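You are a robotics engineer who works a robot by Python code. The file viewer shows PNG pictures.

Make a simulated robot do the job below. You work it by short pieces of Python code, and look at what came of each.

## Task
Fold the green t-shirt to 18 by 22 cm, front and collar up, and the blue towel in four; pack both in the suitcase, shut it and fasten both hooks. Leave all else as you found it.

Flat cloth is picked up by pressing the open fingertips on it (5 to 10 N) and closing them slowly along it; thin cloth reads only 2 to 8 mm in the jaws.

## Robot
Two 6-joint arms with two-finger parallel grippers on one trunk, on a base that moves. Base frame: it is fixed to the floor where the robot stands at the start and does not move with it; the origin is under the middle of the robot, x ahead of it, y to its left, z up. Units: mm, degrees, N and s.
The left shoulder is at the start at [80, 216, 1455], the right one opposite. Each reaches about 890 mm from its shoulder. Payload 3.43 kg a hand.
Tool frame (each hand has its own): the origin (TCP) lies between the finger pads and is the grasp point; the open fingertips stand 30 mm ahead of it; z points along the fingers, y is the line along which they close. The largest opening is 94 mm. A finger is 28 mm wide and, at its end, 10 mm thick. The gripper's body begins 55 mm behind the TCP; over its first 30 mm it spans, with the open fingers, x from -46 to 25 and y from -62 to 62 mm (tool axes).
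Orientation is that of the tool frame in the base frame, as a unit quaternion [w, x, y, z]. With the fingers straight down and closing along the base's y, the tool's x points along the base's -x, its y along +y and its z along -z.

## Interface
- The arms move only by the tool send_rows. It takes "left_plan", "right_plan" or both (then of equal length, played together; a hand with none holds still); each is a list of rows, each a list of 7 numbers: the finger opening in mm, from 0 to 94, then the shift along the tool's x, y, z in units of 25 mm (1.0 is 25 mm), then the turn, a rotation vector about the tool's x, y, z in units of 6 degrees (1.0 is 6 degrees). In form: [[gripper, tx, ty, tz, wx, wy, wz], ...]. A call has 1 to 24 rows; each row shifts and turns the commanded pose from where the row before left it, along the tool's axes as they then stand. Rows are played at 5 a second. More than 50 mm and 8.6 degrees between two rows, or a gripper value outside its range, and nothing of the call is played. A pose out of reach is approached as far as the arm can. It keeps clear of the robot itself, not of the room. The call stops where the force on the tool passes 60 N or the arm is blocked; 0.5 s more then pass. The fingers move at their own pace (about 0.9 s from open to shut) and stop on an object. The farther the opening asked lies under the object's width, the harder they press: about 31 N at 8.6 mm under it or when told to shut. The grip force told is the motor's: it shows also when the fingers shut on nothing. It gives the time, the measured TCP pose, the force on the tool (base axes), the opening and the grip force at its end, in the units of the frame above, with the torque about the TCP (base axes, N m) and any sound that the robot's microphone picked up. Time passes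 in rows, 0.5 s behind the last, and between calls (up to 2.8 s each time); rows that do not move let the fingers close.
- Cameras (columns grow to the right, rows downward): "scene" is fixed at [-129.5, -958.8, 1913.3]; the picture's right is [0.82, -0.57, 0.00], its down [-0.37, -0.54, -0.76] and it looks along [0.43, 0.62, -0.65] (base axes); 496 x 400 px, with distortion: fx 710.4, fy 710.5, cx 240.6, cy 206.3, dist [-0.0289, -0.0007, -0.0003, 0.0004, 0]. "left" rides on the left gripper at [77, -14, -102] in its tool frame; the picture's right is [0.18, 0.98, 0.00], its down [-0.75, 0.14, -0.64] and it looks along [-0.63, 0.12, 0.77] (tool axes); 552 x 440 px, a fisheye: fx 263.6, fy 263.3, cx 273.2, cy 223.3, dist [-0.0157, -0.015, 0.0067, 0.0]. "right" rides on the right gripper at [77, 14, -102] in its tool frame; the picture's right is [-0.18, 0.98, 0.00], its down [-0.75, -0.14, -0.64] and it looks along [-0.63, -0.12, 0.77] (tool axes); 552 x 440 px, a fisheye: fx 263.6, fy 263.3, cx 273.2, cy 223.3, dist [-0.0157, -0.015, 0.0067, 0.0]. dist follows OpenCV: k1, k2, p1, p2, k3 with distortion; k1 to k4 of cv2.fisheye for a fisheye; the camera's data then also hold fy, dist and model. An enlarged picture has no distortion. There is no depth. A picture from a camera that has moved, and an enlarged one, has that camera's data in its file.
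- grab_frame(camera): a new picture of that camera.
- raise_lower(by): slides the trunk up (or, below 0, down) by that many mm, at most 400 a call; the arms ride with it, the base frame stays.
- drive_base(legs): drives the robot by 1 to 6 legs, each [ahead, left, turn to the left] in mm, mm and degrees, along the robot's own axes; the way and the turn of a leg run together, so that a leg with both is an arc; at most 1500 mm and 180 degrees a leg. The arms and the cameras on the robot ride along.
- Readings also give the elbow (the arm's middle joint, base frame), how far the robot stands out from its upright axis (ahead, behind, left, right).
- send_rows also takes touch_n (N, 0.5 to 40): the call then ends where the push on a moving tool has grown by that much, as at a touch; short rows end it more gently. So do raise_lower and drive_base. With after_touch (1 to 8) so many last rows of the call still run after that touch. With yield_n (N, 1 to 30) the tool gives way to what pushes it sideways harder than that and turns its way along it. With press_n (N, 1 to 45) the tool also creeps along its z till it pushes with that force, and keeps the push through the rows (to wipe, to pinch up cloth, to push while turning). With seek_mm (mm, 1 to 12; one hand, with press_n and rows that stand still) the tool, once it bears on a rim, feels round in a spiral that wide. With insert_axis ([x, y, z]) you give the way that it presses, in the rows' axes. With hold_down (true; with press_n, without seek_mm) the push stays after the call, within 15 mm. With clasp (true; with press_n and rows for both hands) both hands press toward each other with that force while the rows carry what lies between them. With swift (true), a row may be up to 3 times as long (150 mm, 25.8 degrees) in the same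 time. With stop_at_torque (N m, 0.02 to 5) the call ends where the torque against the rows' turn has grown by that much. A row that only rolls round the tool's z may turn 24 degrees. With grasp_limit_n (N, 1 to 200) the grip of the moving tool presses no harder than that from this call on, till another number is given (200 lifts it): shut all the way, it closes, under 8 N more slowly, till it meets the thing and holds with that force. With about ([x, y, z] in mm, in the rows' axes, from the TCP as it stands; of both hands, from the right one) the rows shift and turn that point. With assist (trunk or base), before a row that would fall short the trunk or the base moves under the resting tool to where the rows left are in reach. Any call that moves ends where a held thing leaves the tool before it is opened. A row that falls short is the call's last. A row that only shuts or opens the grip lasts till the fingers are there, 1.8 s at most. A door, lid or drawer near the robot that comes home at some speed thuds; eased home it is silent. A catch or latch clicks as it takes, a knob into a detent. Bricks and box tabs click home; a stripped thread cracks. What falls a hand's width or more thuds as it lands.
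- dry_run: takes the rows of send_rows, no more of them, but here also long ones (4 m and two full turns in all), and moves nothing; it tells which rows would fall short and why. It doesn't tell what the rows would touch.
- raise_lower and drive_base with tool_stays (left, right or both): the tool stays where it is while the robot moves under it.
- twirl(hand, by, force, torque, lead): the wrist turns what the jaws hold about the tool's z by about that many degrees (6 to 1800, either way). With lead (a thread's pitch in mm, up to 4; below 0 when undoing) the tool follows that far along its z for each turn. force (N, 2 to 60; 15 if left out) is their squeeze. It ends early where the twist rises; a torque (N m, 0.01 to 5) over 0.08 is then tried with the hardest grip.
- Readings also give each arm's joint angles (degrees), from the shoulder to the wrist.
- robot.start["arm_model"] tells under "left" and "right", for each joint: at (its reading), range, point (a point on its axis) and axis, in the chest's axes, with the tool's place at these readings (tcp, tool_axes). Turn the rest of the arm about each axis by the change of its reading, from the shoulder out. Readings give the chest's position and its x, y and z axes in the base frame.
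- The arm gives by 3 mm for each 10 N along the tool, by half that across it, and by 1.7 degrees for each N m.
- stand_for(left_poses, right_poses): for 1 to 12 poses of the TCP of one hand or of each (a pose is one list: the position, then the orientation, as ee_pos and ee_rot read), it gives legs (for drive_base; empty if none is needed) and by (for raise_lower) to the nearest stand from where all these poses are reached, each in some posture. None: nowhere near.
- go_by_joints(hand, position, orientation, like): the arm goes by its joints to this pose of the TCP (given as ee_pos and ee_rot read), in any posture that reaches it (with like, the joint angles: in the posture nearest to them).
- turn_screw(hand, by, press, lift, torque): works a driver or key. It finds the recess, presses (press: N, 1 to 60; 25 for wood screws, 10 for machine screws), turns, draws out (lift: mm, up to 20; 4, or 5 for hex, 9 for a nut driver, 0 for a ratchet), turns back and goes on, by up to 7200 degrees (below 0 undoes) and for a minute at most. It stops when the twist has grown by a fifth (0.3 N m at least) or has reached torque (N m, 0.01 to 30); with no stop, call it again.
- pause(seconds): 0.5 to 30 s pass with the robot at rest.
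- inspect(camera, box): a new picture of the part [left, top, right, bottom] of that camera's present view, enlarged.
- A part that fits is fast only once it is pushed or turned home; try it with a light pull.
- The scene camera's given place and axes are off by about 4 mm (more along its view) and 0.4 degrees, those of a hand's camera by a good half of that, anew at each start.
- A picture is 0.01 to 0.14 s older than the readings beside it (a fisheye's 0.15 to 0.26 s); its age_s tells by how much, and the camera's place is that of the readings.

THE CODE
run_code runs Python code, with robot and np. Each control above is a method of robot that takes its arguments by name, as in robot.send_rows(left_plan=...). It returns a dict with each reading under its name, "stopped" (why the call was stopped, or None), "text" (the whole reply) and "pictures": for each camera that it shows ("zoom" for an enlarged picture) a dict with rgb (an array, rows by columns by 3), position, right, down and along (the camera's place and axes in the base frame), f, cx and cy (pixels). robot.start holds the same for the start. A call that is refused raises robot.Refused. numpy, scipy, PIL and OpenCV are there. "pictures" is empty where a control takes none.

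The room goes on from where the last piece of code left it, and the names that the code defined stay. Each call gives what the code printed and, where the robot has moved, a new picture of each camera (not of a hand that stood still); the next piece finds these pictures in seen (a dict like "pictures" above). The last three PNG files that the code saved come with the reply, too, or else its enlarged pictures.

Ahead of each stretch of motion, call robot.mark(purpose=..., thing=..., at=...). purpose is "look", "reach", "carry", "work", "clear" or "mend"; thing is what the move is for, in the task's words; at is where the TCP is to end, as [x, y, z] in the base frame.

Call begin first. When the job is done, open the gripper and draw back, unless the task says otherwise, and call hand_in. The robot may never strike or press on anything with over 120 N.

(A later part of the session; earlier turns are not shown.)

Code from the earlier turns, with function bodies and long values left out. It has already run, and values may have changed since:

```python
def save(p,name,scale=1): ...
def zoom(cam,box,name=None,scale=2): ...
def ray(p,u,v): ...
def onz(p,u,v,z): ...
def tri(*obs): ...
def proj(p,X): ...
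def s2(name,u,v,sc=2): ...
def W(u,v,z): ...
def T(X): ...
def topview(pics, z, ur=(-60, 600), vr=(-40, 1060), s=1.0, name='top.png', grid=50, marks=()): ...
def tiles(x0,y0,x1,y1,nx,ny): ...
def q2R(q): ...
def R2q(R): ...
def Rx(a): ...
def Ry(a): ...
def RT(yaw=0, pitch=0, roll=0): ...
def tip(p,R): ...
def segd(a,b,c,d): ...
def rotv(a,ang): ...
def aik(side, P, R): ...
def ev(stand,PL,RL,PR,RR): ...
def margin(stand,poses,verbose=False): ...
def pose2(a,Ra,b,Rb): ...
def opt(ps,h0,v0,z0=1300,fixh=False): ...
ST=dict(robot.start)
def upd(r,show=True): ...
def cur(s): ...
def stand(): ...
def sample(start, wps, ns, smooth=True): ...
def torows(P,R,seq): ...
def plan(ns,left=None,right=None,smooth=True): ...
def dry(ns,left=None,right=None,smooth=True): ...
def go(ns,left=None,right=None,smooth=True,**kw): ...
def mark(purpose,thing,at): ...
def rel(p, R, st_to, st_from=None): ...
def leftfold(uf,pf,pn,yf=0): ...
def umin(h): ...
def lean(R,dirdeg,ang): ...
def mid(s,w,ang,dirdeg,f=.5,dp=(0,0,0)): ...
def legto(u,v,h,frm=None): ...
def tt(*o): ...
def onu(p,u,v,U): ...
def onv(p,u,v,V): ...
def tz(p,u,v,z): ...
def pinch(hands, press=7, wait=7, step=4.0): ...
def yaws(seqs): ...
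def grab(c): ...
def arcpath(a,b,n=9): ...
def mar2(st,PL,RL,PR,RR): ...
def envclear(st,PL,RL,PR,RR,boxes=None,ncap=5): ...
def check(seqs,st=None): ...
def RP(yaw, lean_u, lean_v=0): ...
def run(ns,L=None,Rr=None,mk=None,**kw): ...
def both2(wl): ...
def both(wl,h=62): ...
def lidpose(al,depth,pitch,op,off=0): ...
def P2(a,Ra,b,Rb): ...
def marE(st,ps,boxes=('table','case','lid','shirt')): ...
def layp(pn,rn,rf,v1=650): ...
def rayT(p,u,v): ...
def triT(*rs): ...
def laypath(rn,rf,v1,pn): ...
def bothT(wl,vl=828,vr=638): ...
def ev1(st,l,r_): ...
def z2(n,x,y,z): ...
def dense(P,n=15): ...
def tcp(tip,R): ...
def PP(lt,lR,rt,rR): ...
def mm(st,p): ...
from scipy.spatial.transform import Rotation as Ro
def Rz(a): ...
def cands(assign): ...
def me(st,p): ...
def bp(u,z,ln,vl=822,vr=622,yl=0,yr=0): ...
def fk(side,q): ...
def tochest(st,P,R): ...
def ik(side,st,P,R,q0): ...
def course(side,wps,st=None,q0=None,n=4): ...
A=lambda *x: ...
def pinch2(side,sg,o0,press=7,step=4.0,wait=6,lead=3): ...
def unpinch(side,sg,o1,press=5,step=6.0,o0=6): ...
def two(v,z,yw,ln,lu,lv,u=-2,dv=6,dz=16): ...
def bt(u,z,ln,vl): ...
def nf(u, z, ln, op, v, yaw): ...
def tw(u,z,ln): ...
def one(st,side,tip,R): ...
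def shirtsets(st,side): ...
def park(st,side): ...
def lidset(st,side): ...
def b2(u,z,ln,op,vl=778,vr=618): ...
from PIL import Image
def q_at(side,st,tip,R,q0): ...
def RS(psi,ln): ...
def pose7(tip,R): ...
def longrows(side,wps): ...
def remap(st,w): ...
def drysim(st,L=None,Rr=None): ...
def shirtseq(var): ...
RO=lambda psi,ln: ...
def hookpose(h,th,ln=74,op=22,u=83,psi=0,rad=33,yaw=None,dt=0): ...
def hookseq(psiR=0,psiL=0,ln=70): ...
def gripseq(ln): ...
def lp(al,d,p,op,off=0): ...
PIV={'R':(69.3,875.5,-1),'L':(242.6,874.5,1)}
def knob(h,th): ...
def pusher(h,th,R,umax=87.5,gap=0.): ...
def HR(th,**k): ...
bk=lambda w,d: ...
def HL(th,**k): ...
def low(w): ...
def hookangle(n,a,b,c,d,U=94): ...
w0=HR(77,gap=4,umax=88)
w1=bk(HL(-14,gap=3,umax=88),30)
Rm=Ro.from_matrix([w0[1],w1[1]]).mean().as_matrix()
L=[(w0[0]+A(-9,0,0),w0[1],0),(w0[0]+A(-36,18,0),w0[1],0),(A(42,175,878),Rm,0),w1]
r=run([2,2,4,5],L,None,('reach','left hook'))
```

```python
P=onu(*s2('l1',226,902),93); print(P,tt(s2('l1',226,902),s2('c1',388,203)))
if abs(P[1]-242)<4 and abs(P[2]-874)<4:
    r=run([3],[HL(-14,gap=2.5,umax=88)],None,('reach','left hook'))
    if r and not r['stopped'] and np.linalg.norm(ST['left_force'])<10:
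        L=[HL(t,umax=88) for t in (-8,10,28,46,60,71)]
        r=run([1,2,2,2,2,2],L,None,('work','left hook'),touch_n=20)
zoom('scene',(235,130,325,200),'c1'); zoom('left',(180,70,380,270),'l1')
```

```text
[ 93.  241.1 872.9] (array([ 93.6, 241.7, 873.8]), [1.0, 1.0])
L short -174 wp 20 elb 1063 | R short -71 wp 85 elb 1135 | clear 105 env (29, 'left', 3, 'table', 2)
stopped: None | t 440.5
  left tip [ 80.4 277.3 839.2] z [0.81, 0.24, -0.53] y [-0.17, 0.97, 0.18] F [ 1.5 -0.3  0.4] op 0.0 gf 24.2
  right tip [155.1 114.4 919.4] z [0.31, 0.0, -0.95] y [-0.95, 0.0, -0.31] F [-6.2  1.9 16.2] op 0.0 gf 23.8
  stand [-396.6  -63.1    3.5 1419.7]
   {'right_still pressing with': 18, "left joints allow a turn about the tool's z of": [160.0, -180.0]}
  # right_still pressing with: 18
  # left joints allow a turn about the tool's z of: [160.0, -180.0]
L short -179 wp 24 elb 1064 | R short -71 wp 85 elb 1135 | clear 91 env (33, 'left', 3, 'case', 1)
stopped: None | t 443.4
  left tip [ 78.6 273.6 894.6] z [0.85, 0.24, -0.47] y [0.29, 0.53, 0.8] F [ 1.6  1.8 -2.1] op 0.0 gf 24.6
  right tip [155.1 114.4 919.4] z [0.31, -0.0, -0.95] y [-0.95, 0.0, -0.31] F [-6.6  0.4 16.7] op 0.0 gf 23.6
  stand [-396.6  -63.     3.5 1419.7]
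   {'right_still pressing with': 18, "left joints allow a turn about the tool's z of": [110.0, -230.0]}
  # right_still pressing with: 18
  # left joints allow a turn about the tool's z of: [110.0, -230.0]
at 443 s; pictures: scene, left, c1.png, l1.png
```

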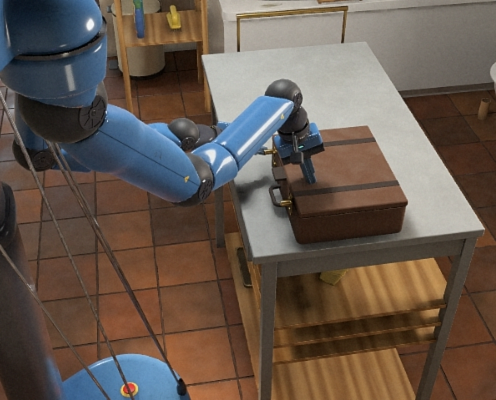

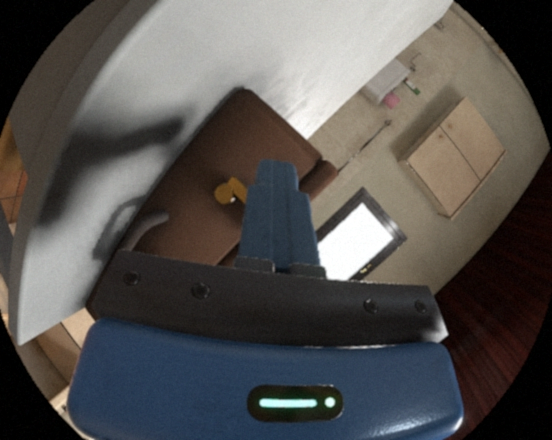

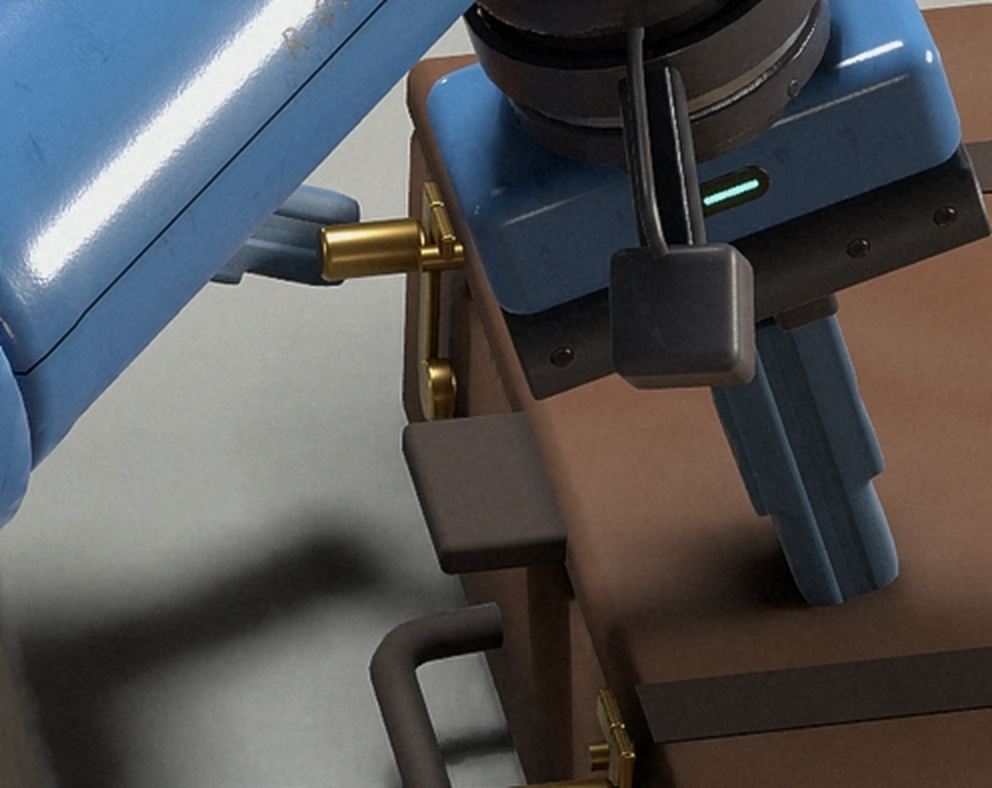

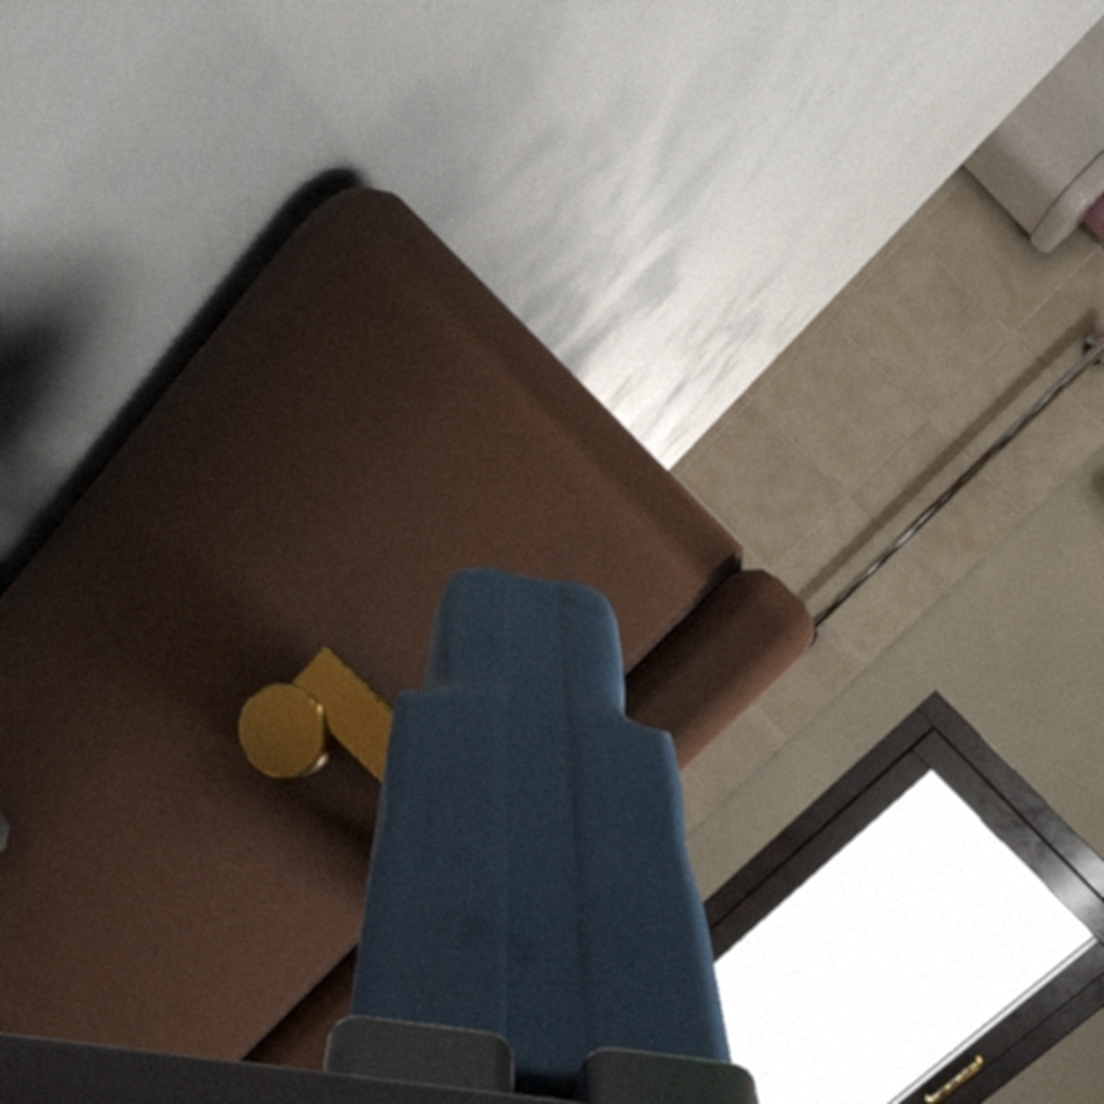

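```python
hookangle('l1',(327,647),(392,712),(245,1058),(738,562))
L=[HL(t,umax=88) for t in (78,85)]
r=run([3,4],L,None,('work','left hook'),touch_n=9)
zoom('scene',(245,132,305,180),'c1'); zoom('left',(200,150,290,240),'l1')
```

```text
arm [ 94.  254.6 870.3] [ 94.  254.5 883.6] seam [100.  194.7 902. ] [100.  302.7 904.5] angle 89.2
L short -217 wp 24 elb 1068 | R short -71 wp 85 elb 1135 | clear 84 env (48, 'left', 2, 'case', 1)
stopped: stopped in row 4 (left hand): the force on the tool changed by as much as was asked; the commanded pose now lies on the row's line, as far along as the tool got | t 444.7
  left tip [ 78.7 274.2 896.3] z [0.84, 0.25, -0.48] y [0.32, 0.49, 0.81] F [ 2.1  5.  -2.1] op 0.0 gf 24.1
  right tip [155.1 114.4 919.4] z [0.31, -0.0, -0.95] y [-0.95, 0.0, -0.31] F [-6.3 -0.5 16.8] op 0.0 gf 23.5
  stand [-396.7  -63.2    3.4 1419.8]
   {'right_still pressing with': 18, "left joints allow a turn about the tool's z of": [100.0, -240.0], 'stopped in row 4 (left hand)': "the force on the tool changed by as much as was asked; the commanded pose now lies on the row's line, as far along as the tool got"}
  # right_still pressing with: 18
  # left joints allow a turn about the tool's z of: [100.0, -240.0]
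at 445 s; pictures: scene, c1.png, l1.png
```

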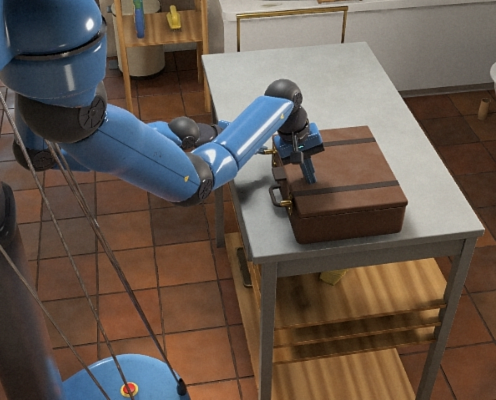

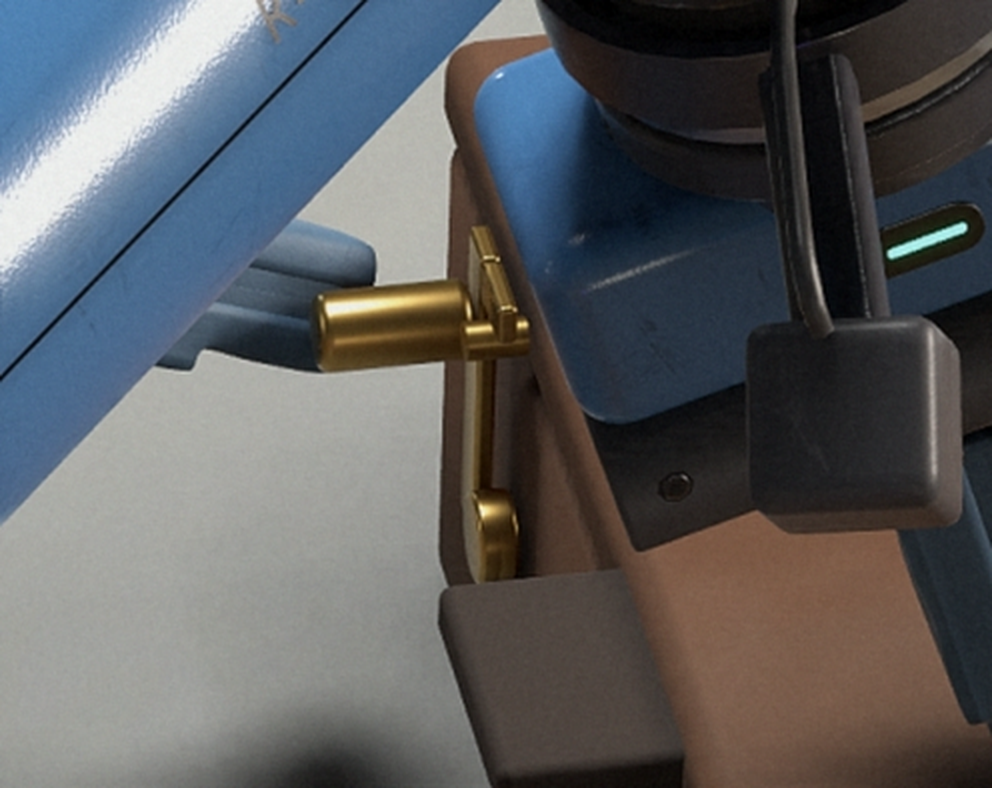

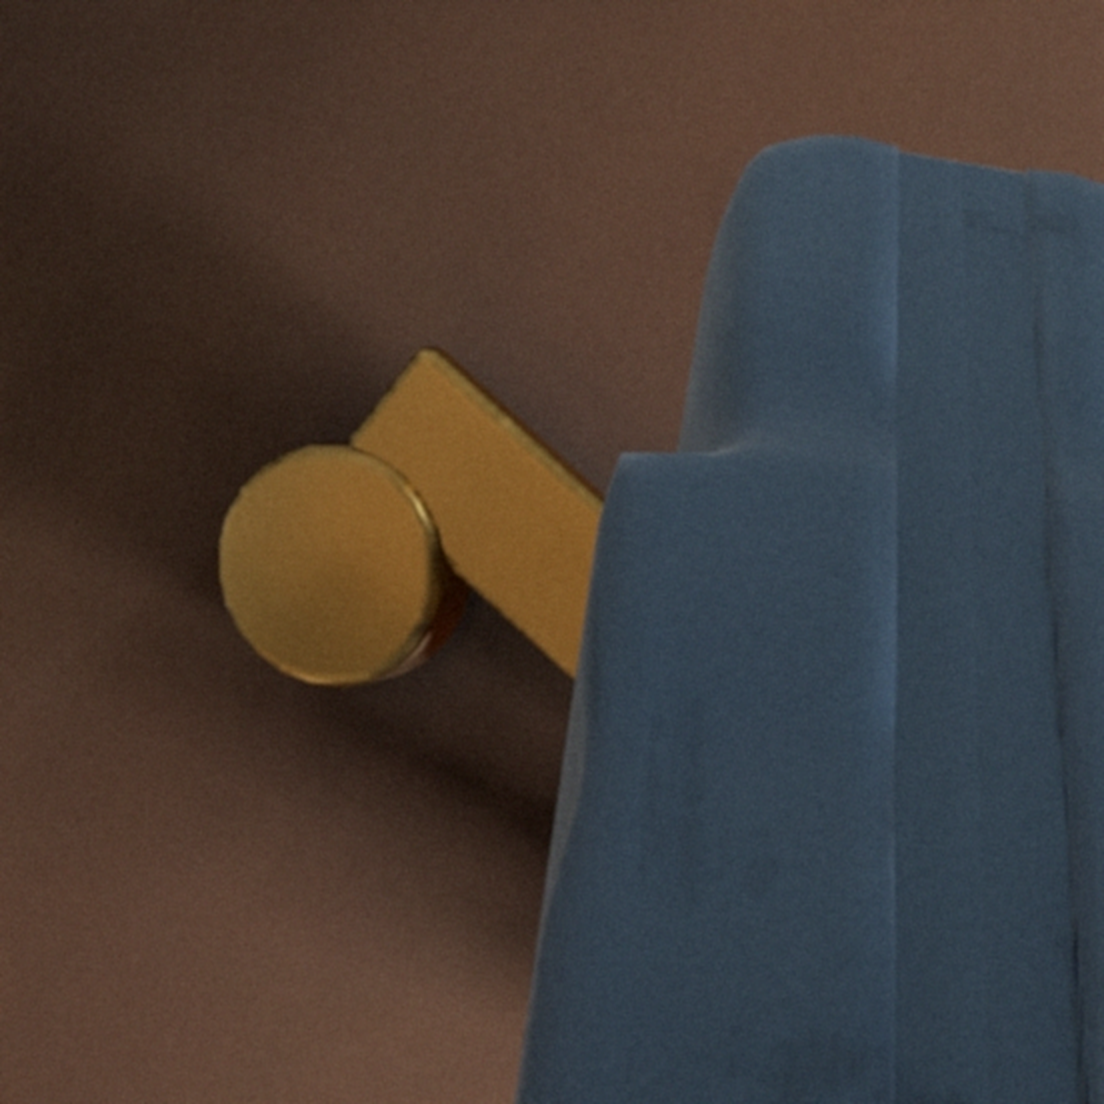

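```python
P,R=cur('left'); tipL=P+30*R[:,2]
L=[(tipL+A(-14,5,2),R,0),(tipL+A(-50,12,22),R,15),(A(-30,290,975),Rz(10)@RP(-75,55),70)]
Rr=[(A(149,114,942),RP(90,18),0),(A(125,75,985),RP(90,24),15),(A(-10,-110,1020),RP(90,42),70)]
r=run([2,2,6],L,Rr,('clear','suitcase'))
zoom('scene',(240,110,420,255),'c1'); zoom('left',(150,60,450,330),'l1'); zoom('scene',(250,135,320,235),'c2')
```

```text
L short -220 wp 53 elb 1069 | R short -75 wp 99 elb 1056 | clear 98 env (53, 'left', 2, 'case', 1)
NOT RUN: left hand would fall short: row 4, 5, 6, 7, 8, 9, 10 (row 4: the arm would meet the robot's body; short by 6.0 mm and 0.0 degrees; no clear posture reaches the last pose from here; it does with the base 0.0 mm ahead and 100.0 to the left; it does with the tool turned by [4.0, 29.0, -6.0] degrees about the base axes; with assist the robot looks for a place from which the rows are in reach)
at 445 s; pictures: scene, c1.png, l1.png, c2.png
```

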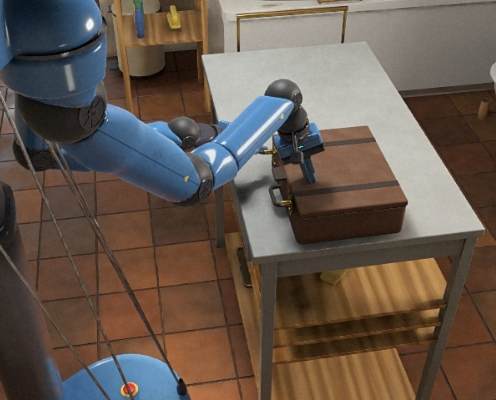

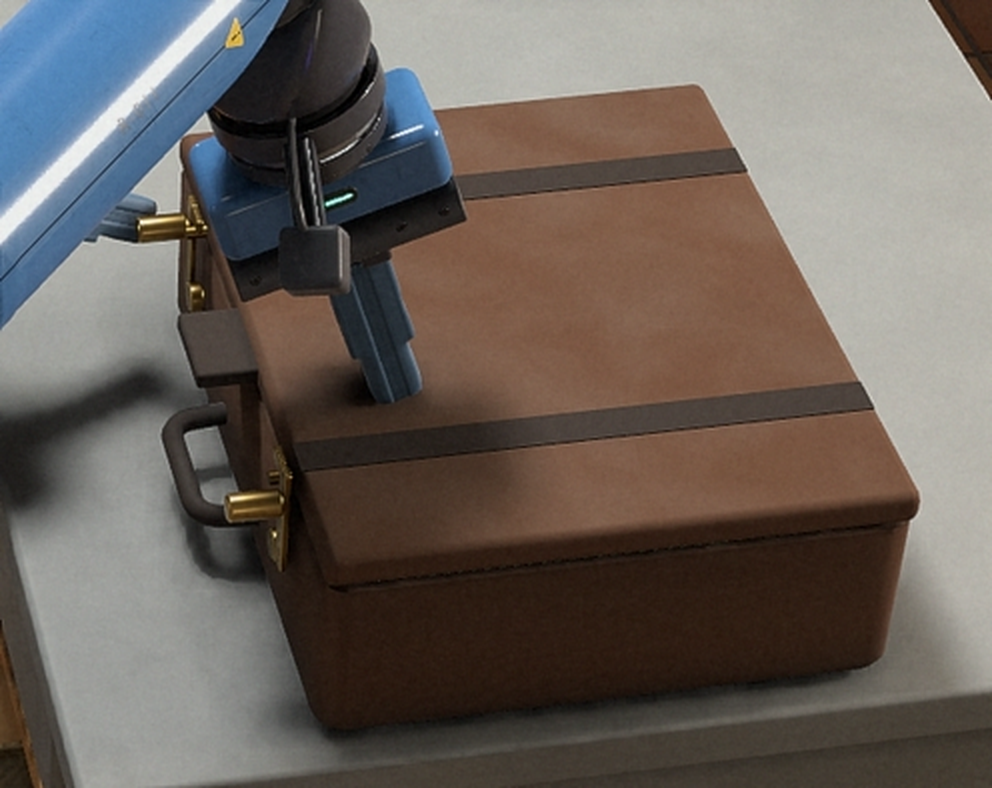

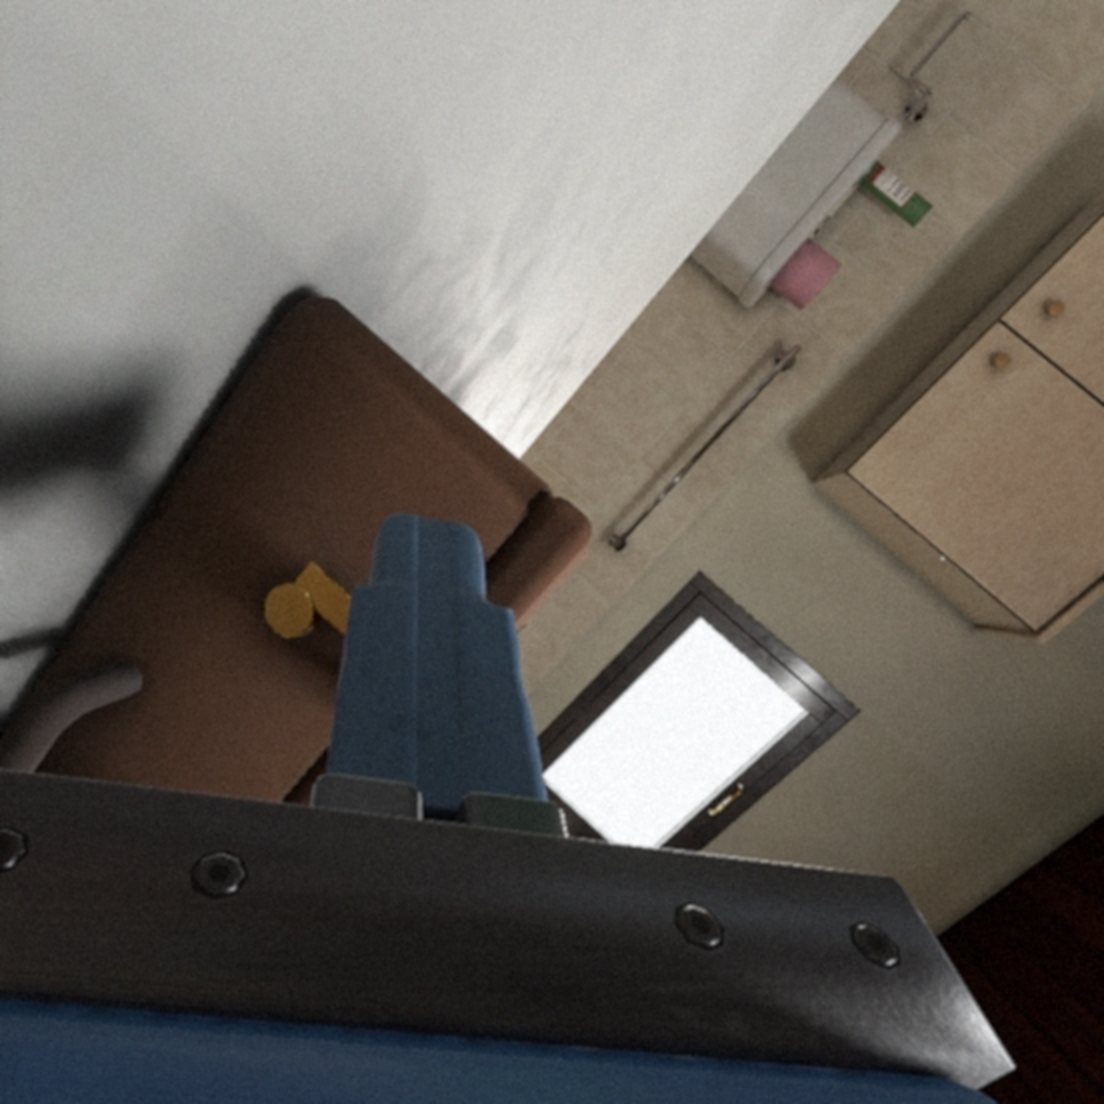

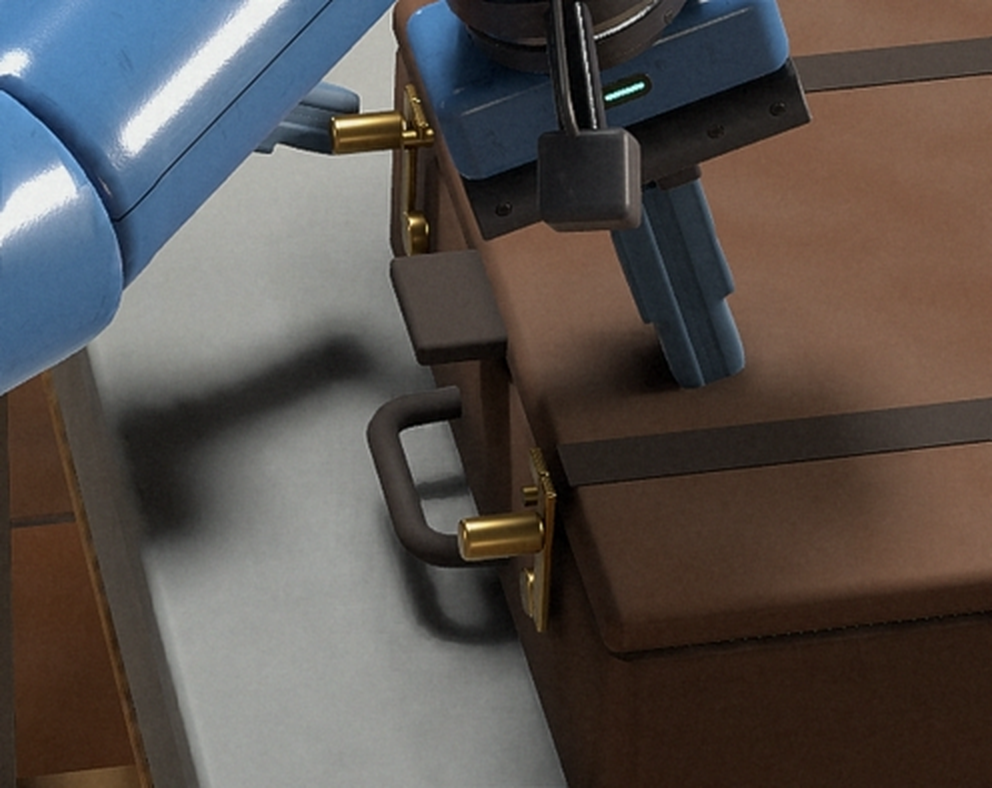

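```python
L=[(tipL+A(-15,5,2),R,0),(tipL+A(-32,4,26),Rz(16)@RP(-68,54),10),(A(-5,255,1025),Rz(5)@RP(-80,30),70)]
Rr=[(A(149,114,942),RP(90,18),0),(A(125,75,985),RP(90,24),15),(A(-10,-110,1025),RP(90,36),70)]
r=run([2,2,6],L,Rr,('clear','suitcase'))
if r:
    zoom('scene',(240,110,420,255),'c1'); zoom('left',(270,60,430,260),'l1'); zoom('scene',(250,135,320,235),'c2')
```

```text
L short -221 wp 100 elb 1058 | R short -75 wp 102 elb 1056 | clear 101 env (55, 'left', 2, 'case', 1)
stopped: None | t 447.7
  left tip [  -2.5  253.4 1024.7] z [0.5, 0.04, -0.86] y [0.84, 0.24, 0.49] F [ 2.   0.  -1.6] op 70.6 gf 0.1
  right tip [  -7.8 -110.5 1017.3] z [0.58, 0.01, -0.81] y [-0.81, -0.0, -0.58] F [-0.3  2.  -0.5] op 70.3 gf 0.0
  stand [-396.7  -63.2    3.4 1419.7]
   {"left joints allow a turn about the tool's z of": [70.0, -260.0], "right joints allow a turn about the tool's z of": [220.0, -110.0]}
  # left joints allow a turn about the tool's z of: [70.0, -260.0]
  # right joints allow a turn about the tool's z of: [220.0, -110.0]
at 448 s; pictures: scene, right, left, c1.png, l1.png, c2.png
```

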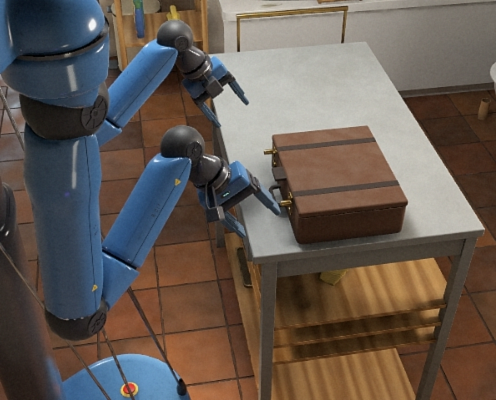

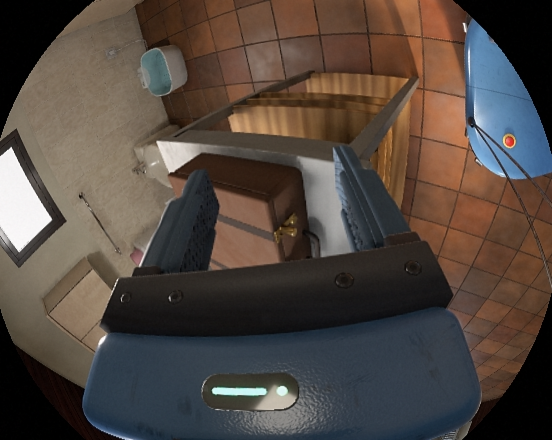

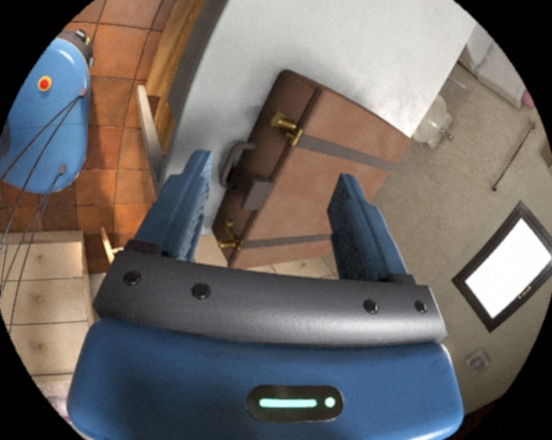

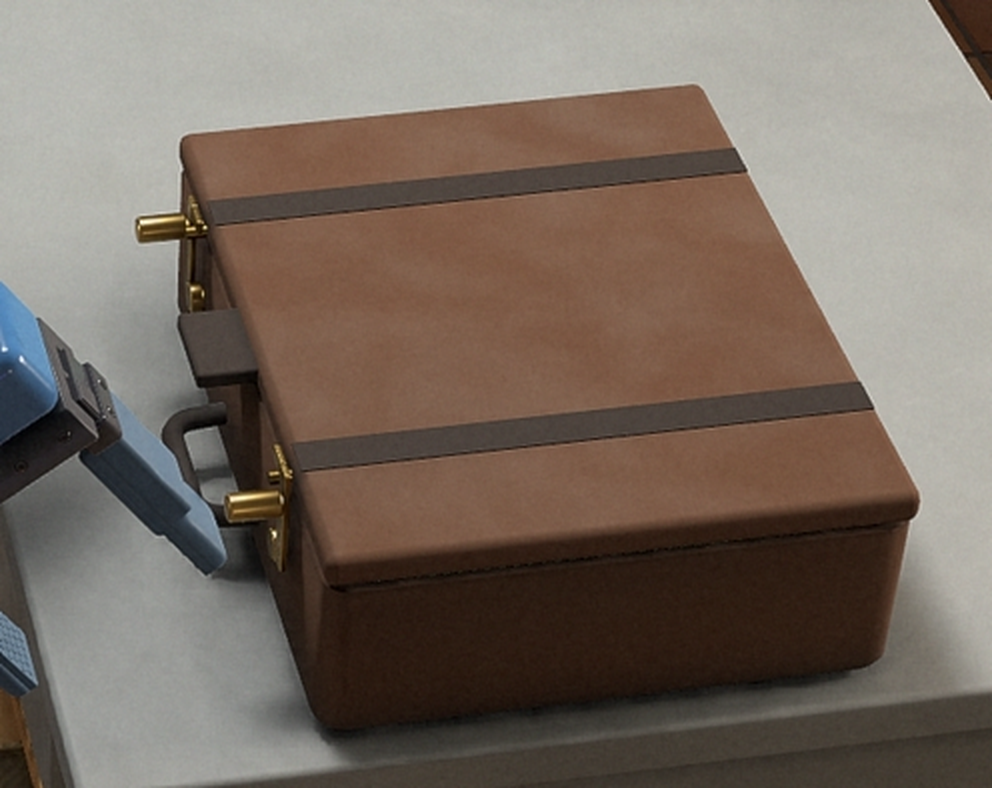

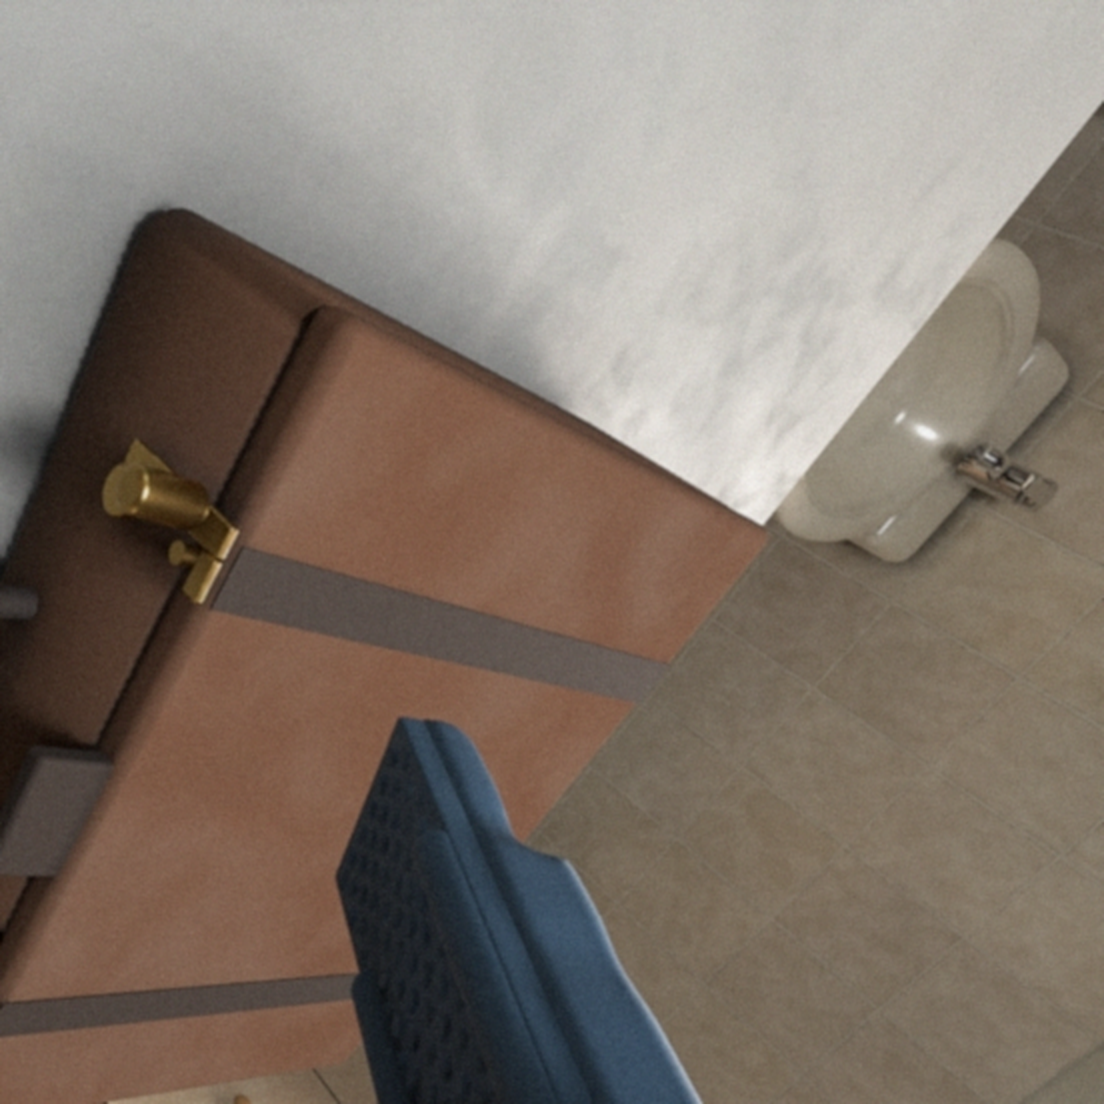

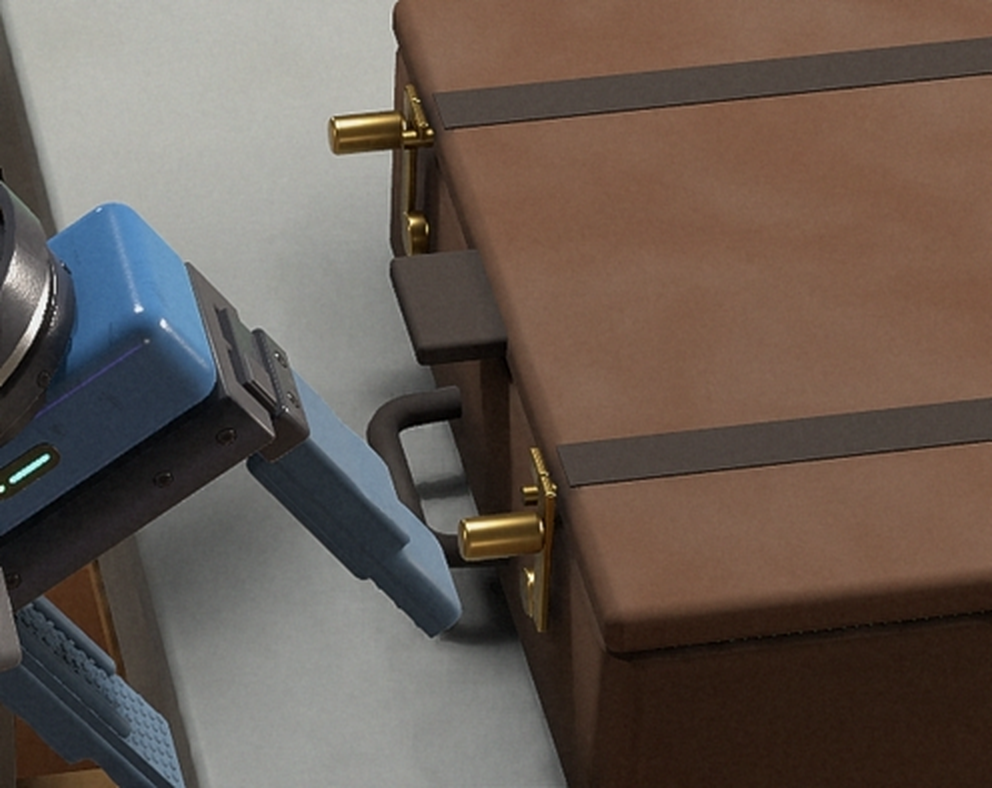

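```python
a=robot.start['pictures']['scene']['rgb']; b=robot.grab_frame(camera='scene')['pictures']['scene']['rgb']
Image.fromarray(np.hstack([a,b])).resize((1786,720),Image.LANCZOS).save('/tmp/cmp.png')
zoom('left',(200,200,270,270),'l1'); zoom('right',(255,195,325,265),'r1')
```

```text
at 448 s; pictures: cmp.png, l1.png, r1.png
```

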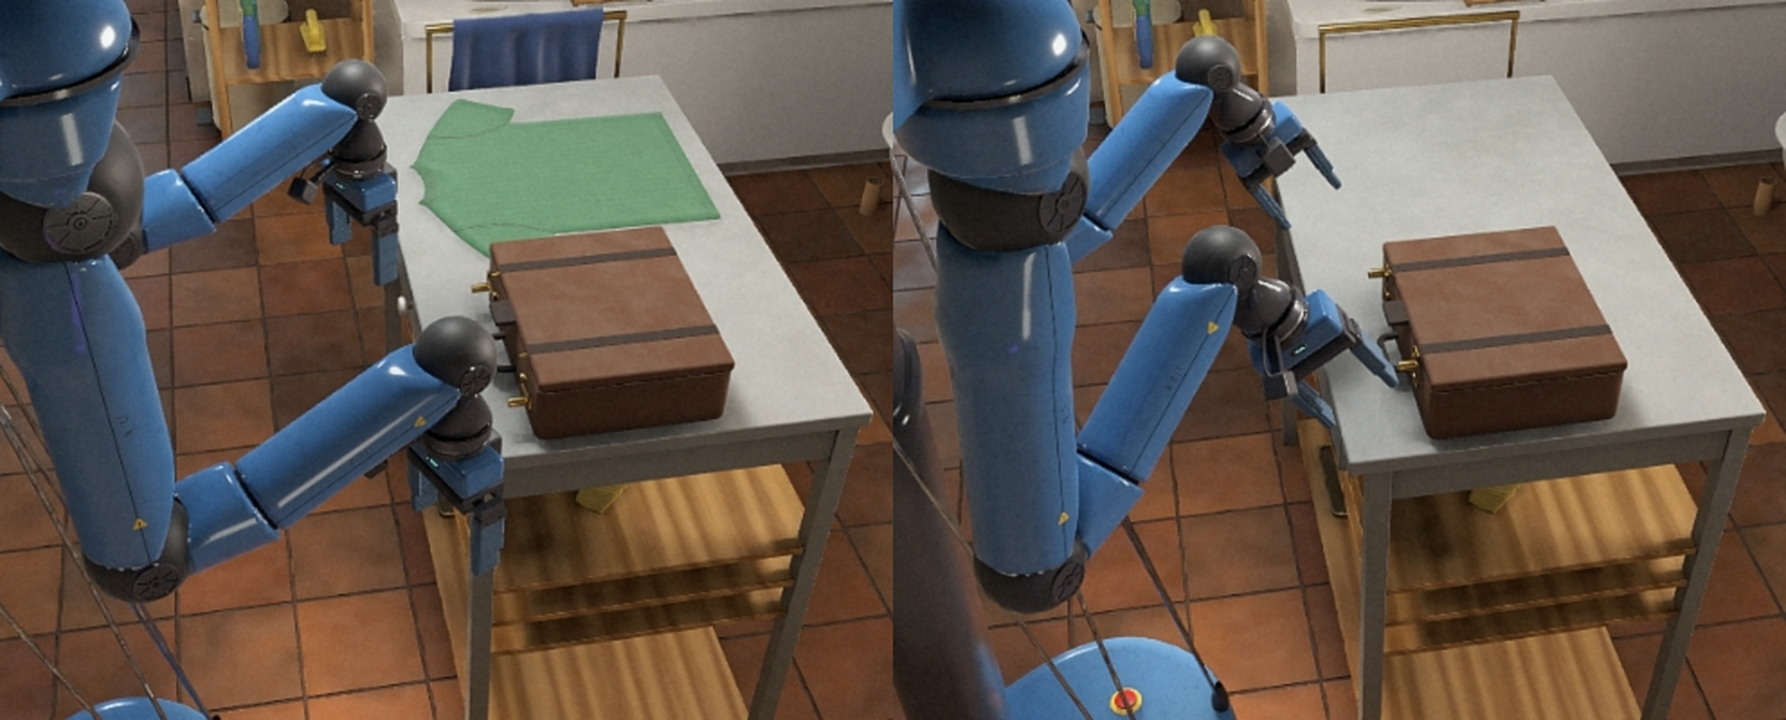

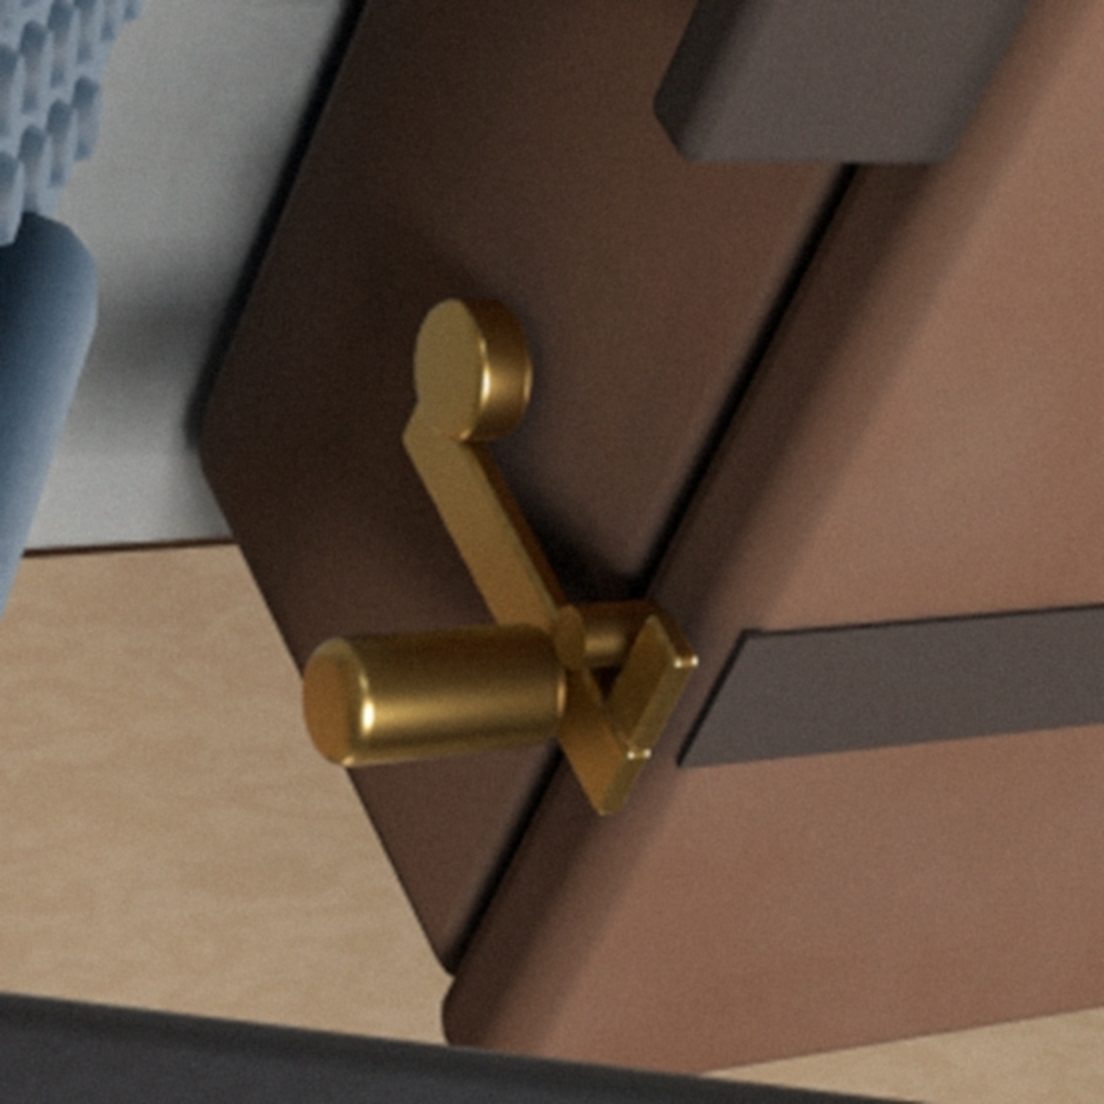

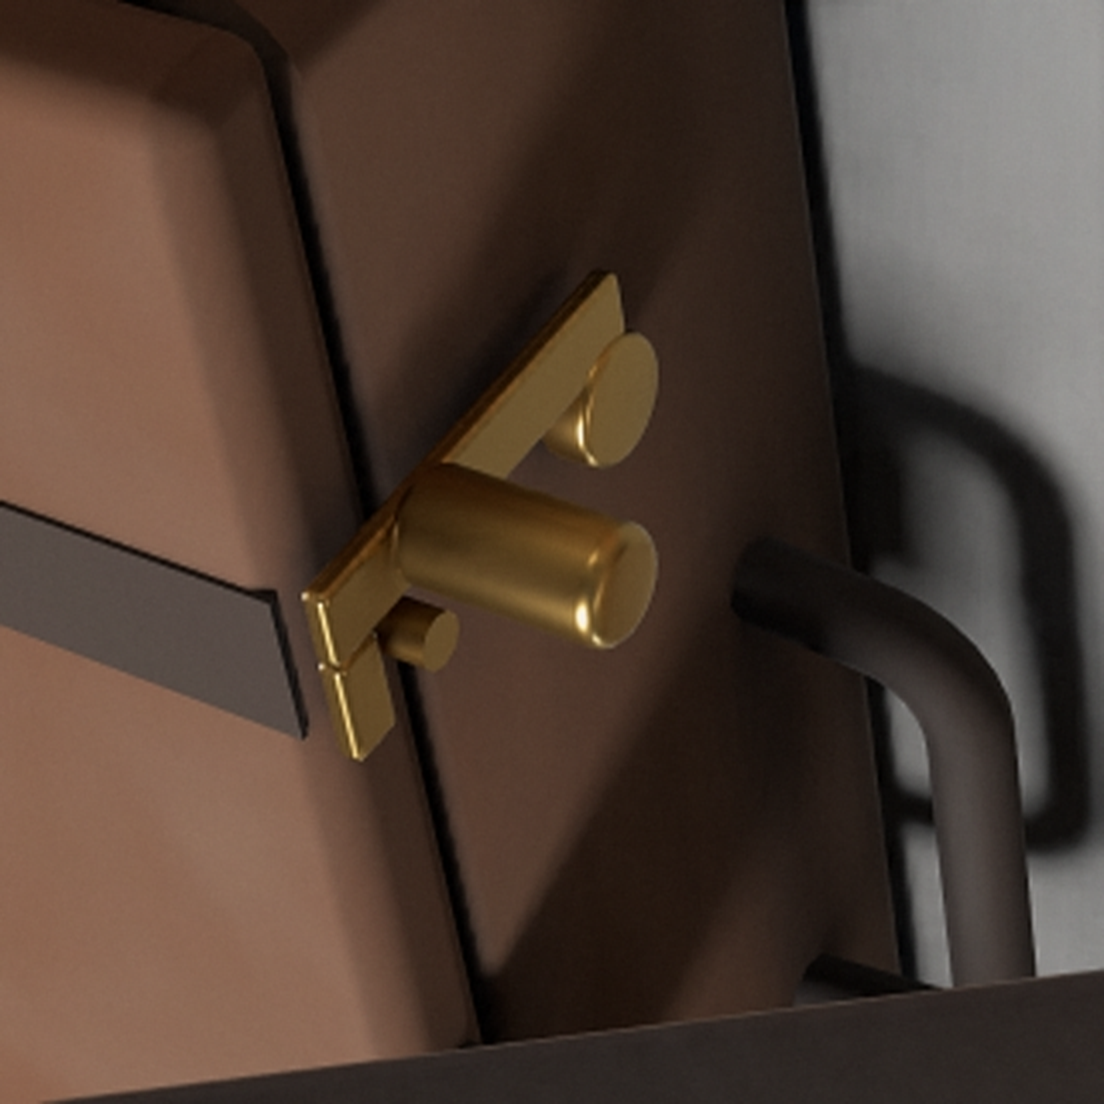

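Request:
hand_in()

```text
Handed in.
```

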